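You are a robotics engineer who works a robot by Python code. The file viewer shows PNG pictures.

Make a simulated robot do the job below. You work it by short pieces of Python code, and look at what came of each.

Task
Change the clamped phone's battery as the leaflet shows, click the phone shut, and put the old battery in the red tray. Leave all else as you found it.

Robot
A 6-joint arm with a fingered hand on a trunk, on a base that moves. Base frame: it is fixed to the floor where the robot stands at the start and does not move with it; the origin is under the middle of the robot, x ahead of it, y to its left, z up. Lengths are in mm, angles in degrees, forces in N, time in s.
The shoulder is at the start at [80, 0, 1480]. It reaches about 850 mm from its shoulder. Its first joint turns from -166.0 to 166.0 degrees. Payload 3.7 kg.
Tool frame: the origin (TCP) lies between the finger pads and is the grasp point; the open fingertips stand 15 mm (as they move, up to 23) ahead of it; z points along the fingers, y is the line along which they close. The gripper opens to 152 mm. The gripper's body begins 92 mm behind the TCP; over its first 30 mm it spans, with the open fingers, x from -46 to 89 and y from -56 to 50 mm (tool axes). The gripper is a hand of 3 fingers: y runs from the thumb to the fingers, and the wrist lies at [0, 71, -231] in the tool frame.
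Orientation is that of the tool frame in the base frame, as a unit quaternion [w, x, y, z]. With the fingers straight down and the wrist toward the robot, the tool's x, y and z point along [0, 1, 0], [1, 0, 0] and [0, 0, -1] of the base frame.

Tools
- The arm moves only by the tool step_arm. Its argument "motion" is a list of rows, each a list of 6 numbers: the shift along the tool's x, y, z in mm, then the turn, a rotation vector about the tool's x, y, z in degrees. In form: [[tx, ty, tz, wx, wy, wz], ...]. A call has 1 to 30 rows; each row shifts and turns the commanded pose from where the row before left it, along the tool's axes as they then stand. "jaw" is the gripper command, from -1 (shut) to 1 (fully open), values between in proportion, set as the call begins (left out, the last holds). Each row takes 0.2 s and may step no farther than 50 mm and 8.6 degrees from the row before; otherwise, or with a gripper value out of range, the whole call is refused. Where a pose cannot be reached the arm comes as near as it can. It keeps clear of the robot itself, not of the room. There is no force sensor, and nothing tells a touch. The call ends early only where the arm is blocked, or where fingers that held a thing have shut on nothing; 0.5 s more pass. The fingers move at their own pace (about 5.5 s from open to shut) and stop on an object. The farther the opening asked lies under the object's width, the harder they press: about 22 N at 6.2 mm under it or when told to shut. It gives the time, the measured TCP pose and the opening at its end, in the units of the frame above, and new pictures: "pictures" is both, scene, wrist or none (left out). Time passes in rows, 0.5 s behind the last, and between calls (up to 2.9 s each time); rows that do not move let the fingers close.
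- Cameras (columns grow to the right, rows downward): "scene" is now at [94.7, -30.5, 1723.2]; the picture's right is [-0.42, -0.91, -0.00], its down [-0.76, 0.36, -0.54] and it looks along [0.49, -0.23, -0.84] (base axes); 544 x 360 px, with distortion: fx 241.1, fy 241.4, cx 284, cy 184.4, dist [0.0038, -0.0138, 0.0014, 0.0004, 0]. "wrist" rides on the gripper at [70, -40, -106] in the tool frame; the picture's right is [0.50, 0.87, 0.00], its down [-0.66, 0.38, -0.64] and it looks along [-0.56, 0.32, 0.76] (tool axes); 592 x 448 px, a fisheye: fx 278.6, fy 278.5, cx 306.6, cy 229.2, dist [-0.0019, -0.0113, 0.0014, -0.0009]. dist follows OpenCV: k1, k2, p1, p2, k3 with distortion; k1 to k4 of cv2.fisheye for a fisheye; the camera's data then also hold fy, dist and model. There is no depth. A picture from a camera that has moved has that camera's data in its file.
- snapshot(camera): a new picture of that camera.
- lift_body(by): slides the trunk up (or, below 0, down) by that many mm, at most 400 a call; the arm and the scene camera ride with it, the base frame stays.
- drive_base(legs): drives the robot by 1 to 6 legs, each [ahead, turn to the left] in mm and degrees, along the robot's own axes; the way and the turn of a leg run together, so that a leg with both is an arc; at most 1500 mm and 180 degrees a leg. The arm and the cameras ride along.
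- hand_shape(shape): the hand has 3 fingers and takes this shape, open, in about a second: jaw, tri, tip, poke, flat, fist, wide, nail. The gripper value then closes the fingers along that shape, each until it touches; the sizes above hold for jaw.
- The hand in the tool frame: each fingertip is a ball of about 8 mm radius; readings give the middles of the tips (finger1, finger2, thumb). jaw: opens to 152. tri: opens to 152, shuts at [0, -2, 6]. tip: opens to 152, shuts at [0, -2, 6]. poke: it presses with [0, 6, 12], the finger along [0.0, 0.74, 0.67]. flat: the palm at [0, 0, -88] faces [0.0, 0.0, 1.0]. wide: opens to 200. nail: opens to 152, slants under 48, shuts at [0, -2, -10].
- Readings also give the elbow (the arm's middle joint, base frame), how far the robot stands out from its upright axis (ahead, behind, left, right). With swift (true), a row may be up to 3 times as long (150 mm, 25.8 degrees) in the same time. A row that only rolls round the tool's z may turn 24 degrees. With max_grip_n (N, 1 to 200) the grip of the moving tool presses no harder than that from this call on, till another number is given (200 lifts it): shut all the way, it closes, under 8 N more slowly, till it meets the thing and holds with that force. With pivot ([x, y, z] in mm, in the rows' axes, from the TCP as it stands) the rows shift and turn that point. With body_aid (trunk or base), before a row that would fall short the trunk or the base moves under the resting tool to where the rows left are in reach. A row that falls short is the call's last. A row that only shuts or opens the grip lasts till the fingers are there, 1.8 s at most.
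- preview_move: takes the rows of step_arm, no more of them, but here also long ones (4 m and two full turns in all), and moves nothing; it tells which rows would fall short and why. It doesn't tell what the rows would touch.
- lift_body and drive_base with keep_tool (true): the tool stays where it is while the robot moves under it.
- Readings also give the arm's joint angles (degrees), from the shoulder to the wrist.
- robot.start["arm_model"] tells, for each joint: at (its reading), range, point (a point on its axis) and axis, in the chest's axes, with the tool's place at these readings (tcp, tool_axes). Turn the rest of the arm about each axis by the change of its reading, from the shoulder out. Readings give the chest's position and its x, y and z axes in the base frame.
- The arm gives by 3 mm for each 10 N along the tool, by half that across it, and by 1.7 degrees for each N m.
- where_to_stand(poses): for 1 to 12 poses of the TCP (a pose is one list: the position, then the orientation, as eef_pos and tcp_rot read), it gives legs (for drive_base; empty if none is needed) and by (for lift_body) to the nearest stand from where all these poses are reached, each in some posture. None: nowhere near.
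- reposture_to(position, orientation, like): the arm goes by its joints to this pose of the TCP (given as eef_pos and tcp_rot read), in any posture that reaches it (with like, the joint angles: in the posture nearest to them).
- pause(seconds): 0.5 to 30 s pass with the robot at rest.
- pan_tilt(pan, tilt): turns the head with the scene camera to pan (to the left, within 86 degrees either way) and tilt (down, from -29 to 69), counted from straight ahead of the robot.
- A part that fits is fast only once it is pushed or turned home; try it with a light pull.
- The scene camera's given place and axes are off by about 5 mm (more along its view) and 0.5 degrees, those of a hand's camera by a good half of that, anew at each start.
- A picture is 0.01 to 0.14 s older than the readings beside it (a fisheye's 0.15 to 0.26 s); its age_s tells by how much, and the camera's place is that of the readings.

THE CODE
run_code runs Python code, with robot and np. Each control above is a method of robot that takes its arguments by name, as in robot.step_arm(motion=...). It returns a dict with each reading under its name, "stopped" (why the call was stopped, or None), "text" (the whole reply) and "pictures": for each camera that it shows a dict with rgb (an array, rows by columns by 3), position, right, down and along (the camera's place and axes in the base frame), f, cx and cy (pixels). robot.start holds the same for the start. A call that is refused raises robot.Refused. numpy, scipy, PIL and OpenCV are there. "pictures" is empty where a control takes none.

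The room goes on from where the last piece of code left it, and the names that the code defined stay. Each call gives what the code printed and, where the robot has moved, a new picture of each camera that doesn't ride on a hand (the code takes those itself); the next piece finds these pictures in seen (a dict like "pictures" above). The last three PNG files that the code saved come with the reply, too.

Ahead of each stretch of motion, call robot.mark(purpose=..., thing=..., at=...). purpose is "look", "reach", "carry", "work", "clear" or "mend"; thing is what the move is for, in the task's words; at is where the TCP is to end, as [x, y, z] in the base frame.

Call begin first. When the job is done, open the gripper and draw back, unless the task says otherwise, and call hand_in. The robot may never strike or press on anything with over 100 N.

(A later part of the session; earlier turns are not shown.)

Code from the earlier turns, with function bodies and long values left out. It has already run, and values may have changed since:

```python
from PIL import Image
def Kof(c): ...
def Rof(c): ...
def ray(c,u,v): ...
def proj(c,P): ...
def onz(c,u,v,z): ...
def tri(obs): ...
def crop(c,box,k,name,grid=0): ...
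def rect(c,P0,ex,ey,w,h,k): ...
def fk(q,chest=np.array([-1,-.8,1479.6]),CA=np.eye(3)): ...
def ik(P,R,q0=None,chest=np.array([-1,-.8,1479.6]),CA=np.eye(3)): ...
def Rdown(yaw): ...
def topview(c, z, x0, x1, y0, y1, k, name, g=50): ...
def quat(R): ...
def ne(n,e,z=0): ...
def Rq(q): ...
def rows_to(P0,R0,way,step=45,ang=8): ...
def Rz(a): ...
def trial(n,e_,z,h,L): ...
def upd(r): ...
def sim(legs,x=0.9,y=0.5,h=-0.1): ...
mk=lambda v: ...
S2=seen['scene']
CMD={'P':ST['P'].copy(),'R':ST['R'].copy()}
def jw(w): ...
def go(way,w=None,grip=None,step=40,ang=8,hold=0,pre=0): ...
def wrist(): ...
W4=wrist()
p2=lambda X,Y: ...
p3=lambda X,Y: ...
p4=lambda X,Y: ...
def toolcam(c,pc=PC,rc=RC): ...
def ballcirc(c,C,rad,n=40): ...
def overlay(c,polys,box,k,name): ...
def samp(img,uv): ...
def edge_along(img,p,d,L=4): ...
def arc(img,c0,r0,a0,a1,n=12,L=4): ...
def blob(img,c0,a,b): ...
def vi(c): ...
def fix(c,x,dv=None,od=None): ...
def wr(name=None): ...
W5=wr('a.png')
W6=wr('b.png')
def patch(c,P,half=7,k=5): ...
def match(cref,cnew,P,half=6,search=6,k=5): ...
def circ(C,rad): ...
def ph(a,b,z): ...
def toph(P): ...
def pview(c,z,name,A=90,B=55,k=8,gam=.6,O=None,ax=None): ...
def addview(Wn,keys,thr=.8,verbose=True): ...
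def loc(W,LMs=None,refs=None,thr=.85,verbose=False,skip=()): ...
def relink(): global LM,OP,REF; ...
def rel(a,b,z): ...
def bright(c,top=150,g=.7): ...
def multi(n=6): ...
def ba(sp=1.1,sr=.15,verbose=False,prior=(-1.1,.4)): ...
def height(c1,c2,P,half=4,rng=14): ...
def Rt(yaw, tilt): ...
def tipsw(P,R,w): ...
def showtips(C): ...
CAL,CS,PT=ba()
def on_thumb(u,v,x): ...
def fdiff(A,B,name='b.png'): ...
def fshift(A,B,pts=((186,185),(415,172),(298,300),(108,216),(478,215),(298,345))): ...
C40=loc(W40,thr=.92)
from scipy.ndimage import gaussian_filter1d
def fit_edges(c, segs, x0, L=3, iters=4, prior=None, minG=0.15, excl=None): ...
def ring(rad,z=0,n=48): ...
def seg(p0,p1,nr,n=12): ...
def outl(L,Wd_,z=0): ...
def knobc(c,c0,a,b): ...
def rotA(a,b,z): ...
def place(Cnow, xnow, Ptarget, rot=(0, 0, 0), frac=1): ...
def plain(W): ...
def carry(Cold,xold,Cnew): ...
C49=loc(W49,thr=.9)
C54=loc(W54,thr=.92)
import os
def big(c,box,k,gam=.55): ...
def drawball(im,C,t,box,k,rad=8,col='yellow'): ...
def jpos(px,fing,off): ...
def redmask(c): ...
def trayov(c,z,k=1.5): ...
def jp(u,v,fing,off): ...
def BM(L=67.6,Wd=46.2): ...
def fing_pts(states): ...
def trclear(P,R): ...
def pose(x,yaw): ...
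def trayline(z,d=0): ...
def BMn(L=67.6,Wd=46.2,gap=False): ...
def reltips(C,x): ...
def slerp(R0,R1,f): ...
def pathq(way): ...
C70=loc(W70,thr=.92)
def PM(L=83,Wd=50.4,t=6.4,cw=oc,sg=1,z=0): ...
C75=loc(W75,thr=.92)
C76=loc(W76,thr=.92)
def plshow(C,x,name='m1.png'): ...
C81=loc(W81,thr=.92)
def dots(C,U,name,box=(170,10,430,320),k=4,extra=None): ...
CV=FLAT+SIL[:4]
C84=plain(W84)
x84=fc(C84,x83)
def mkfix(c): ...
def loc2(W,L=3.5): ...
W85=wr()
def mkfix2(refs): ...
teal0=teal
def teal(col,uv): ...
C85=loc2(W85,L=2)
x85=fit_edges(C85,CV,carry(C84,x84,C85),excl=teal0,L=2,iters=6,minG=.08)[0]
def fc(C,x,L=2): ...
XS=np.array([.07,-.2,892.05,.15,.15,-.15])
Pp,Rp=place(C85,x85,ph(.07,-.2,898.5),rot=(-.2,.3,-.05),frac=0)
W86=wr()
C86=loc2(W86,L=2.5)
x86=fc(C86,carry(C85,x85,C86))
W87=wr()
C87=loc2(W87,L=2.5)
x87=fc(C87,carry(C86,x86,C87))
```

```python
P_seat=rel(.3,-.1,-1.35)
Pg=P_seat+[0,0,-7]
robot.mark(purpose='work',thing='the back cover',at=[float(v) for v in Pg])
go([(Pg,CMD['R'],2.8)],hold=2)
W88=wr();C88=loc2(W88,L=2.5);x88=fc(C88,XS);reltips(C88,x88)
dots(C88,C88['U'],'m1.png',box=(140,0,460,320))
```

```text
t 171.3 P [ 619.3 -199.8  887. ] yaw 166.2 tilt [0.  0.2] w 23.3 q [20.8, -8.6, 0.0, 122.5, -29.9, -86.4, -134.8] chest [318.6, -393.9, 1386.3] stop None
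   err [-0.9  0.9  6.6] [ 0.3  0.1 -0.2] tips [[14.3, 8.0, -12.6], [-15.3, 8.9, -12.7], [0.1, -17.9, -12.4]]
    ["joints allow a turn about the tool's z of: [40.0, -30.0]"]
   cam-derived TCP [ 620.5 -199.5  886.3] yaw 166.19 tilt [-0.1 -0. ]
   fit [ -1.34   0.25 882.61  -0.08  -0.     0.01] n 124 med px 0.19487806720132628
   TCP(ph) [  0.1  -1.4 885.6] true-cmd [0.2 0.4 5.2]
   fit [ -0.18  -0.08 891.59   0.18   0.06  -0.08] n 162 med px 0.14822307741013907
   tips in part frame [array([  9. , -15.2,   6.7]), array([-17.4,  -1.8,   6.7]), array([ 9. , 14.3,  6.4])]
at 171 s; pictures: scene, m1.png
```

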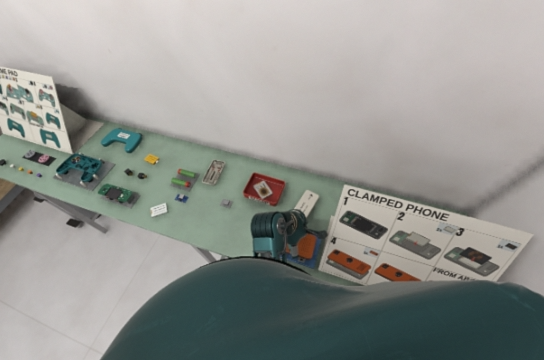

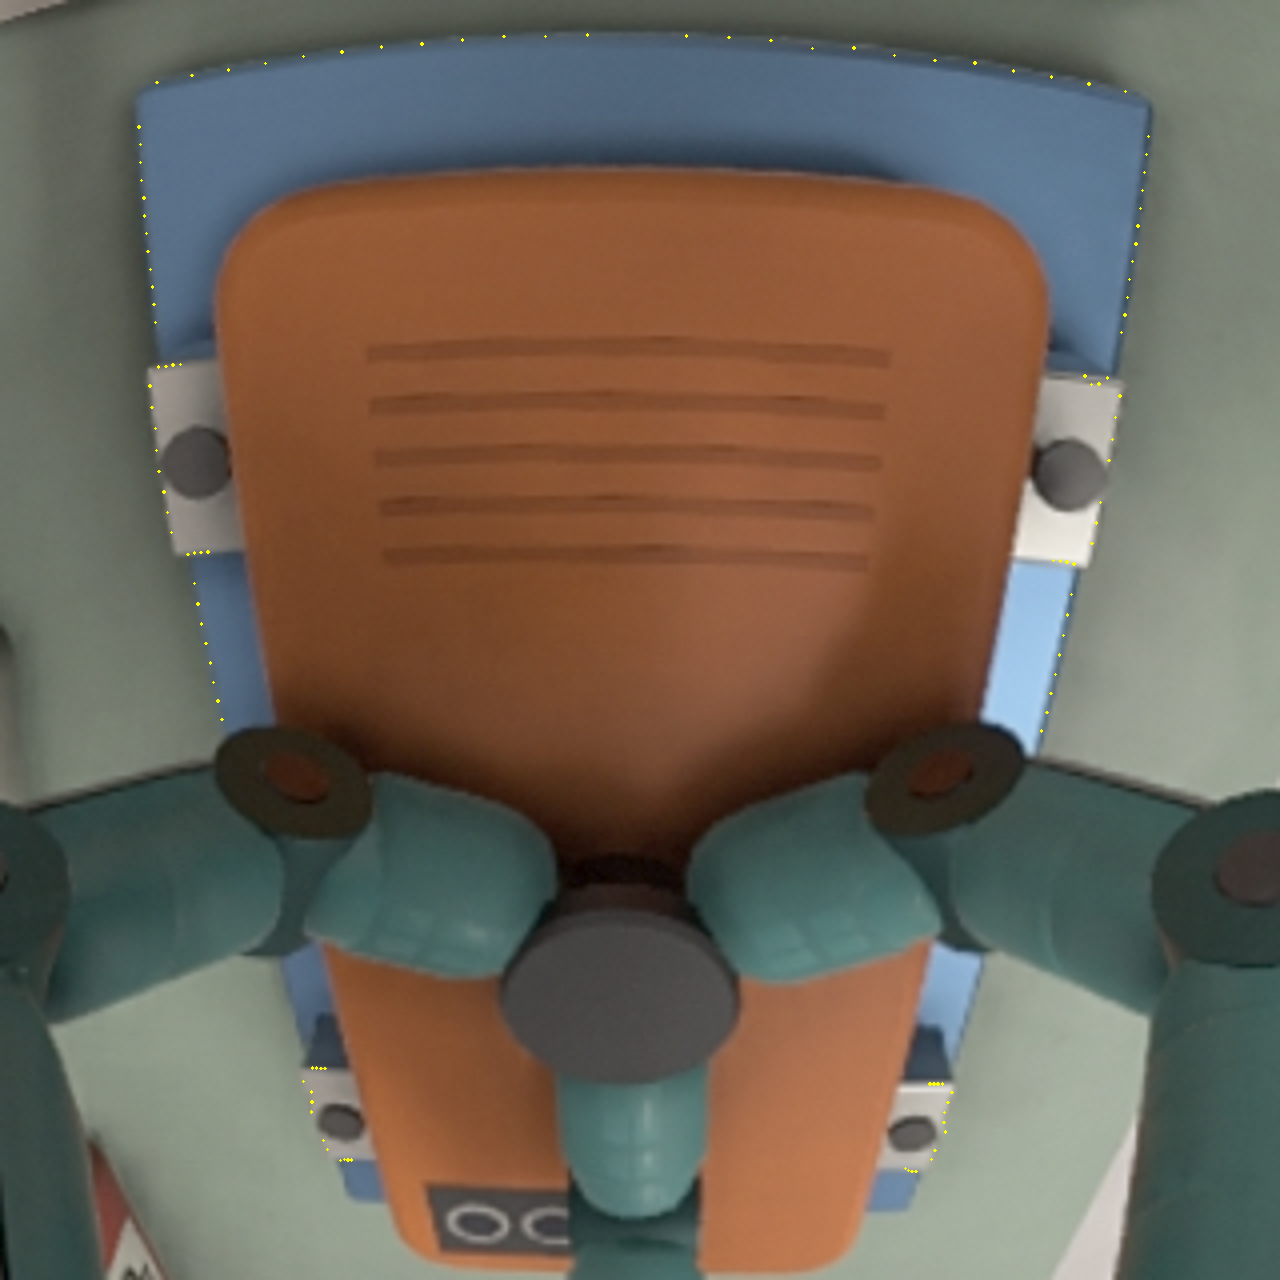

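```python
go([(P_seat+[0,0,1.4],CMD['R'],3)],hold=2)
W89=wr();C89=loc2(W89,L=2.5);x89=fc(C89,XS);reltips(C89,x89)
```

```text
t 172.8 P [ 619.3 -199.9  887.5] yaw 166.2 tilt [-0.4 -0. ] w 22.5 q [21.0, -8.6, 0.0, 122.8, -29.6, -86.9, -135.2] chest [319.7, -393.8, 1386.0] stop None
   err [-0.9  0.8 -1.3] [ 0.1  0.6 -0.2] tips [[14.3, 8.0, -12.6], [-15.3, 8.9, -12.7], [0.1, -17.9, -12.4]]
    ["joints allow a turn about the tool's z of: [40.0, -30.0]"]
   cam-derived TCP [ 620.4 -200.5  886.9] yaw 166.22 tilt [-0.4 -0.1]
   fit [ -0.34  -0.   882.77  -0.08   0.06  -0.02] n 123 med px 0.12017456631077944
   TCP(ph) [  0.1  -1.5 886.2] true-cmd [ 0.2  0.2 -2.6]
   fit [ -0.16  -0.2  891.57   0.2    0.01  -0.06] n 158 med px 0.16107507574262328
   tips in part frame [array([  9. , -15.1,   7.3]), array([-17.4,  -1.7,   7.3]), array([ 8.9, 14.4,  6.9])]
at 173 s; pictures: scene
```

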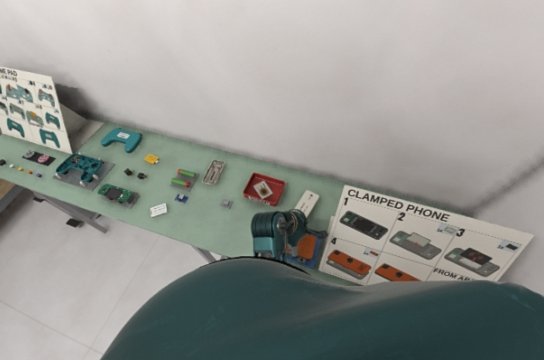

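```python
Pg=ph(-40,-10,1010)
robot.mark(purpose='clear',thing='the back cover',at=[float(v) for v in Pg])
go([(rel(0,0,26),CMD['R'],13)],w=46,grip=200,pre=1)
W90=wr();C90=loc2(W90,L=3);x90=fc(C90,XS)
go([(Pg,CMD['R'],28)],w=100,hold=1)
W91=wr('w91.png');C91=loc2(W91,L=3);x91=fc(C91,XS)
```

```text
t 174.7 P [ 618.7 -197.   915.3] yaw 166.2 tilt [-0.2  0.3] w 46.3 q [20.8, -6.9, 0.0, 127.3, -29.7, -92.3, -138.0] chest [319.4, -393.9, 1386.0] stop None
   err [-1.5  3.7  0.5] [ 0.4  0.4 -0.2] tips [[27.5, 15.0, -8.5], [-27.6, 16.6, -9.6], [-0.8, -31.0, -10.3]]
    ["joints allow a turn about the tool's z of: [40.0, -30.0]"]
   cam-derived TCP [ 620.4 -199.1  914.5] yaw 166.30 tilt [-0.3  0.1]
   fit [ -1.44  -0.18 884.57   0.05   0.01   0.11] n 127 med px 0.10591591168439118
   TCP(ph) [ -0.2  -1.  911.9] true-cmd [-0.1  0.8 -2.9]
   fit [ -0.1   -0.   891.62  -0.23   0.17  -0.07] n 153 med px 0.1900449477680937
t 176.0 P [ 603.6 -163.6 1008. ] yaw 166.2 tilt [-0.2  0.1] w 100.1 q [12.0, 5.0, 0.0, 138.8, -37.6, -115.3, -145.7] chest [319.6, -393.6, 1386.0] stop None
   err [ 1.7  0.7 -2. ] [ 0.3  0.4 -0.2] tips [[49.9, 28.2, 6.9], [-50.5, 29.6, 5.9], [0.8, -57.9, 6.3]]
    ['out of reach, approached as far as the arm can: row 4 (row 4: joint 5 at its end (1 is at the shoulder); short by 3.0 mm and 0.0 degrees)', "joints allow a turn about the tool's z of: [0.0, -30.0]"]
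   cam-derived TCP [ 603.7 -164.8 1006.9] yaw 166.28 tilt [-0.3 -0. ]
   fit [ -1.03  -0.56 882.07   0.06  -0.09   0.12] n 104 med px 0.21360836349127768
   TCP(ph) [ -37.8   -7.6 1006.9] true-cmd [ 2.2  2.4 -3.1]
   fit [ -0.1    0.07 891.94  -0.55   0.29  -0.07] n 177 med px 0.1332779555505375
at 176 s; pictures: scene, w91.png
```

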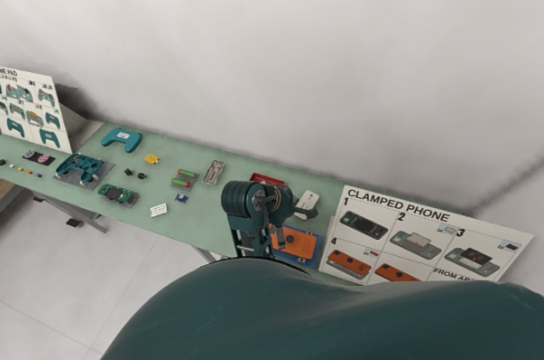

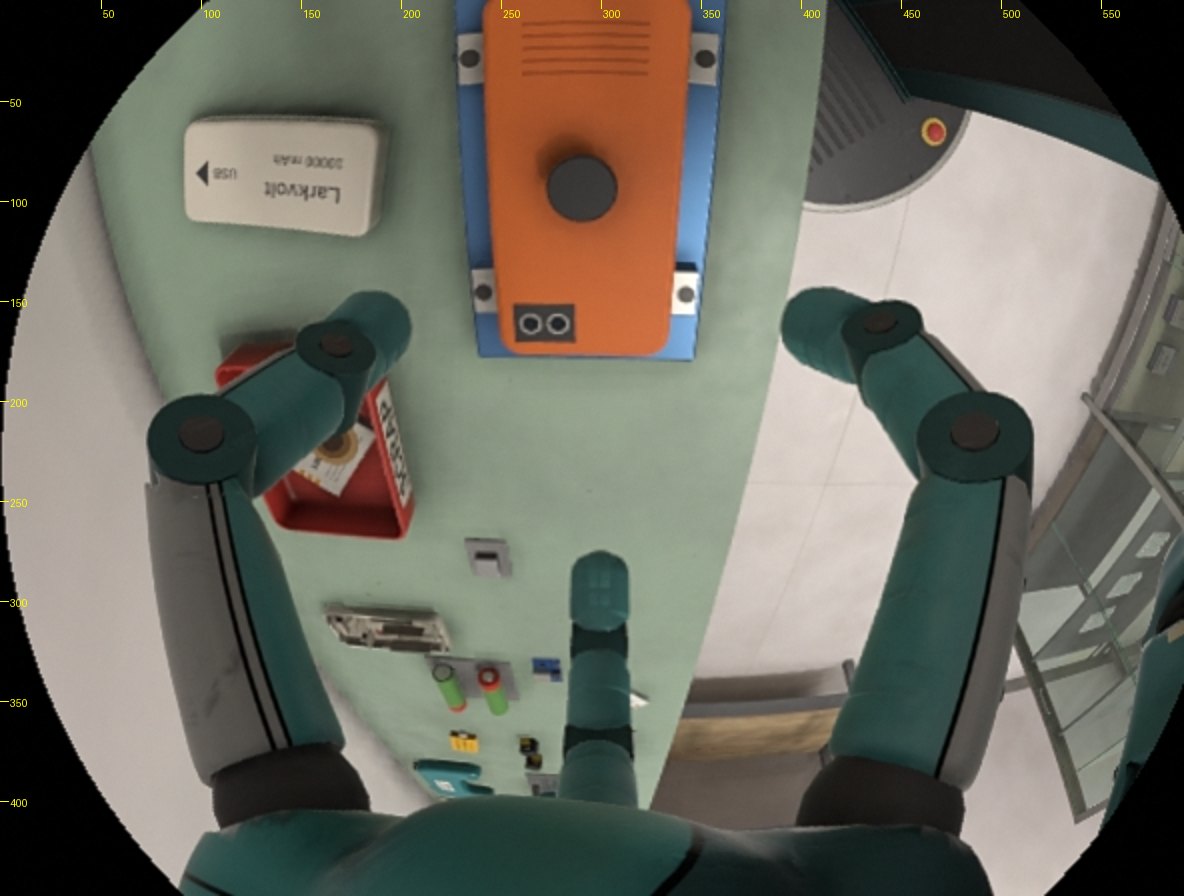

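```python
Sn=robot.snapshot(camera='scene')['pictures']['scene']
crop(Sn,(310,175,544,295),6,'m1.png')
O_=ph(-330,70,0)
pview(S2,863,'t1.png',A=480,B=190,k=1,gam=.8,O=O_);pview(Sn,863,'t2.png',A=480,B=190,k=1,gam=.8,O=O_)
a,b=Image.open('t1.png'),Image.open('t2.png');M=Image.new('RGB',(a.width,a.height*2));M.paste(a,(0,0));M.paste(b,(0,a.height));os.remove('t1.png');os.remove('t2.png')
M.resize((int(M.width*1.5),int(M.height*1.5)),Image.BICUBIC).save('m2.png')
```

```text
at 176 s; pictures: m1.png, m2.png
```

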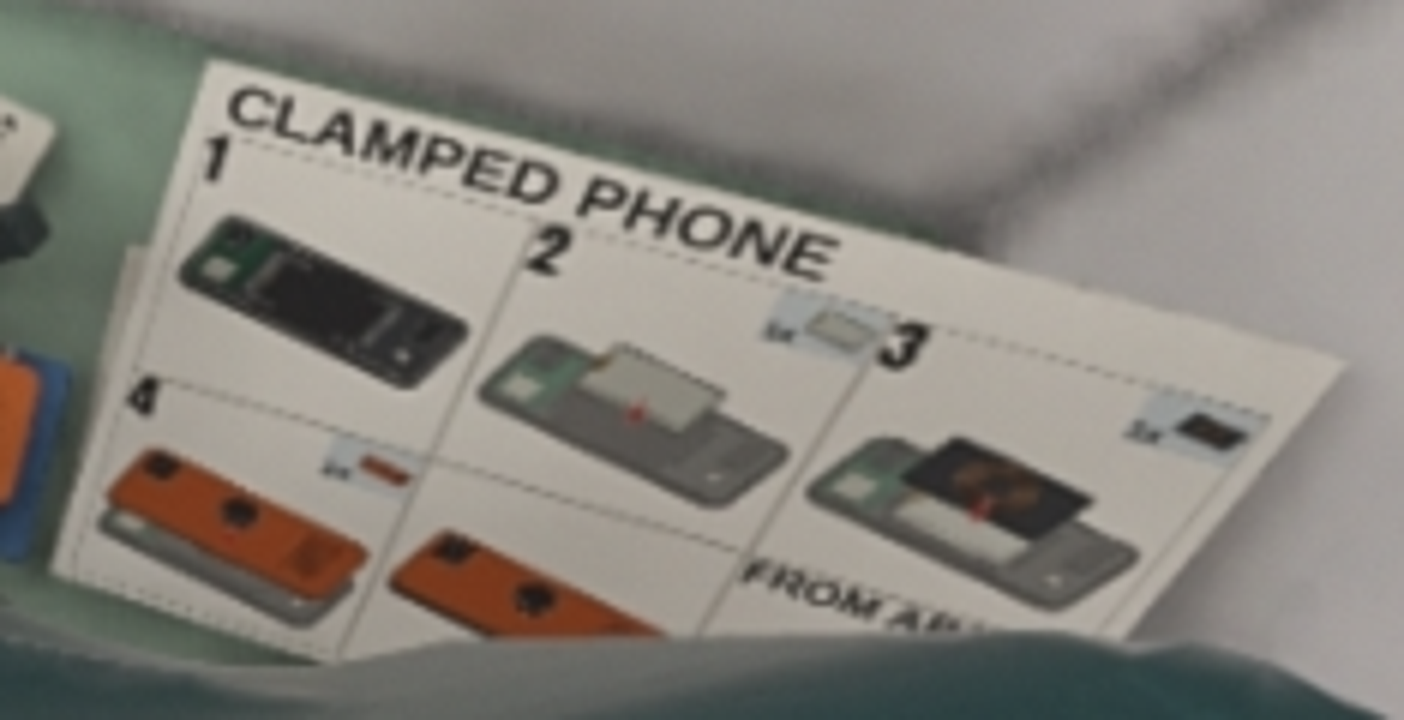

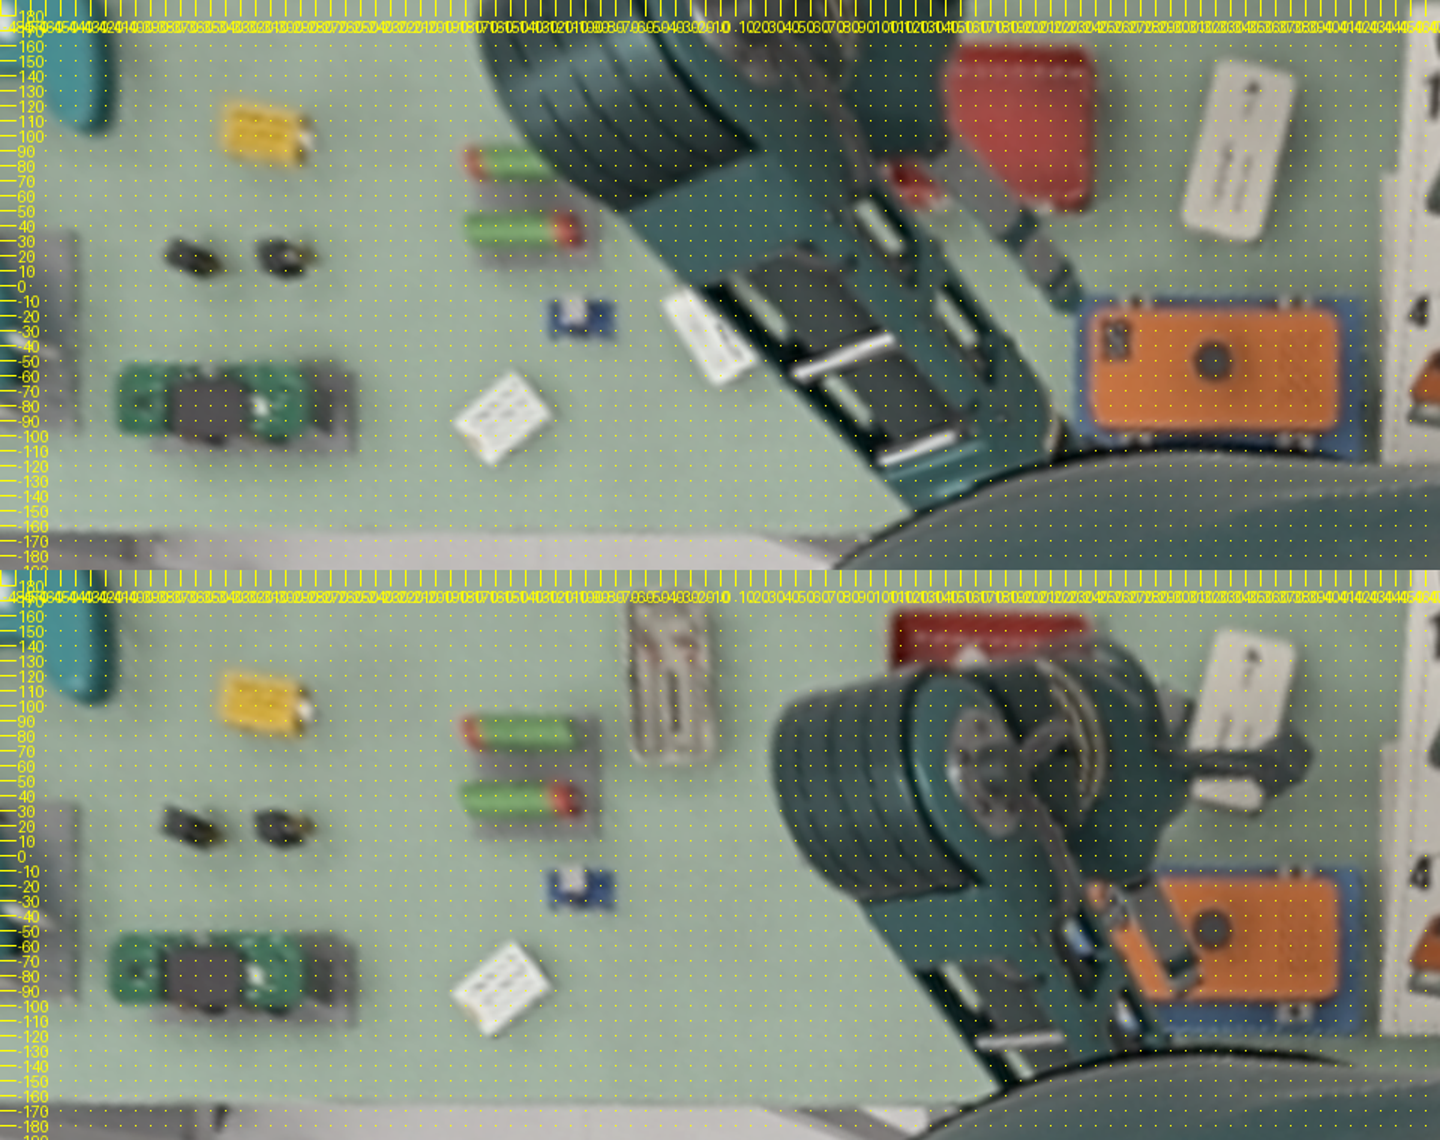

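Request:
hand_in()

```text
Handed in.
```

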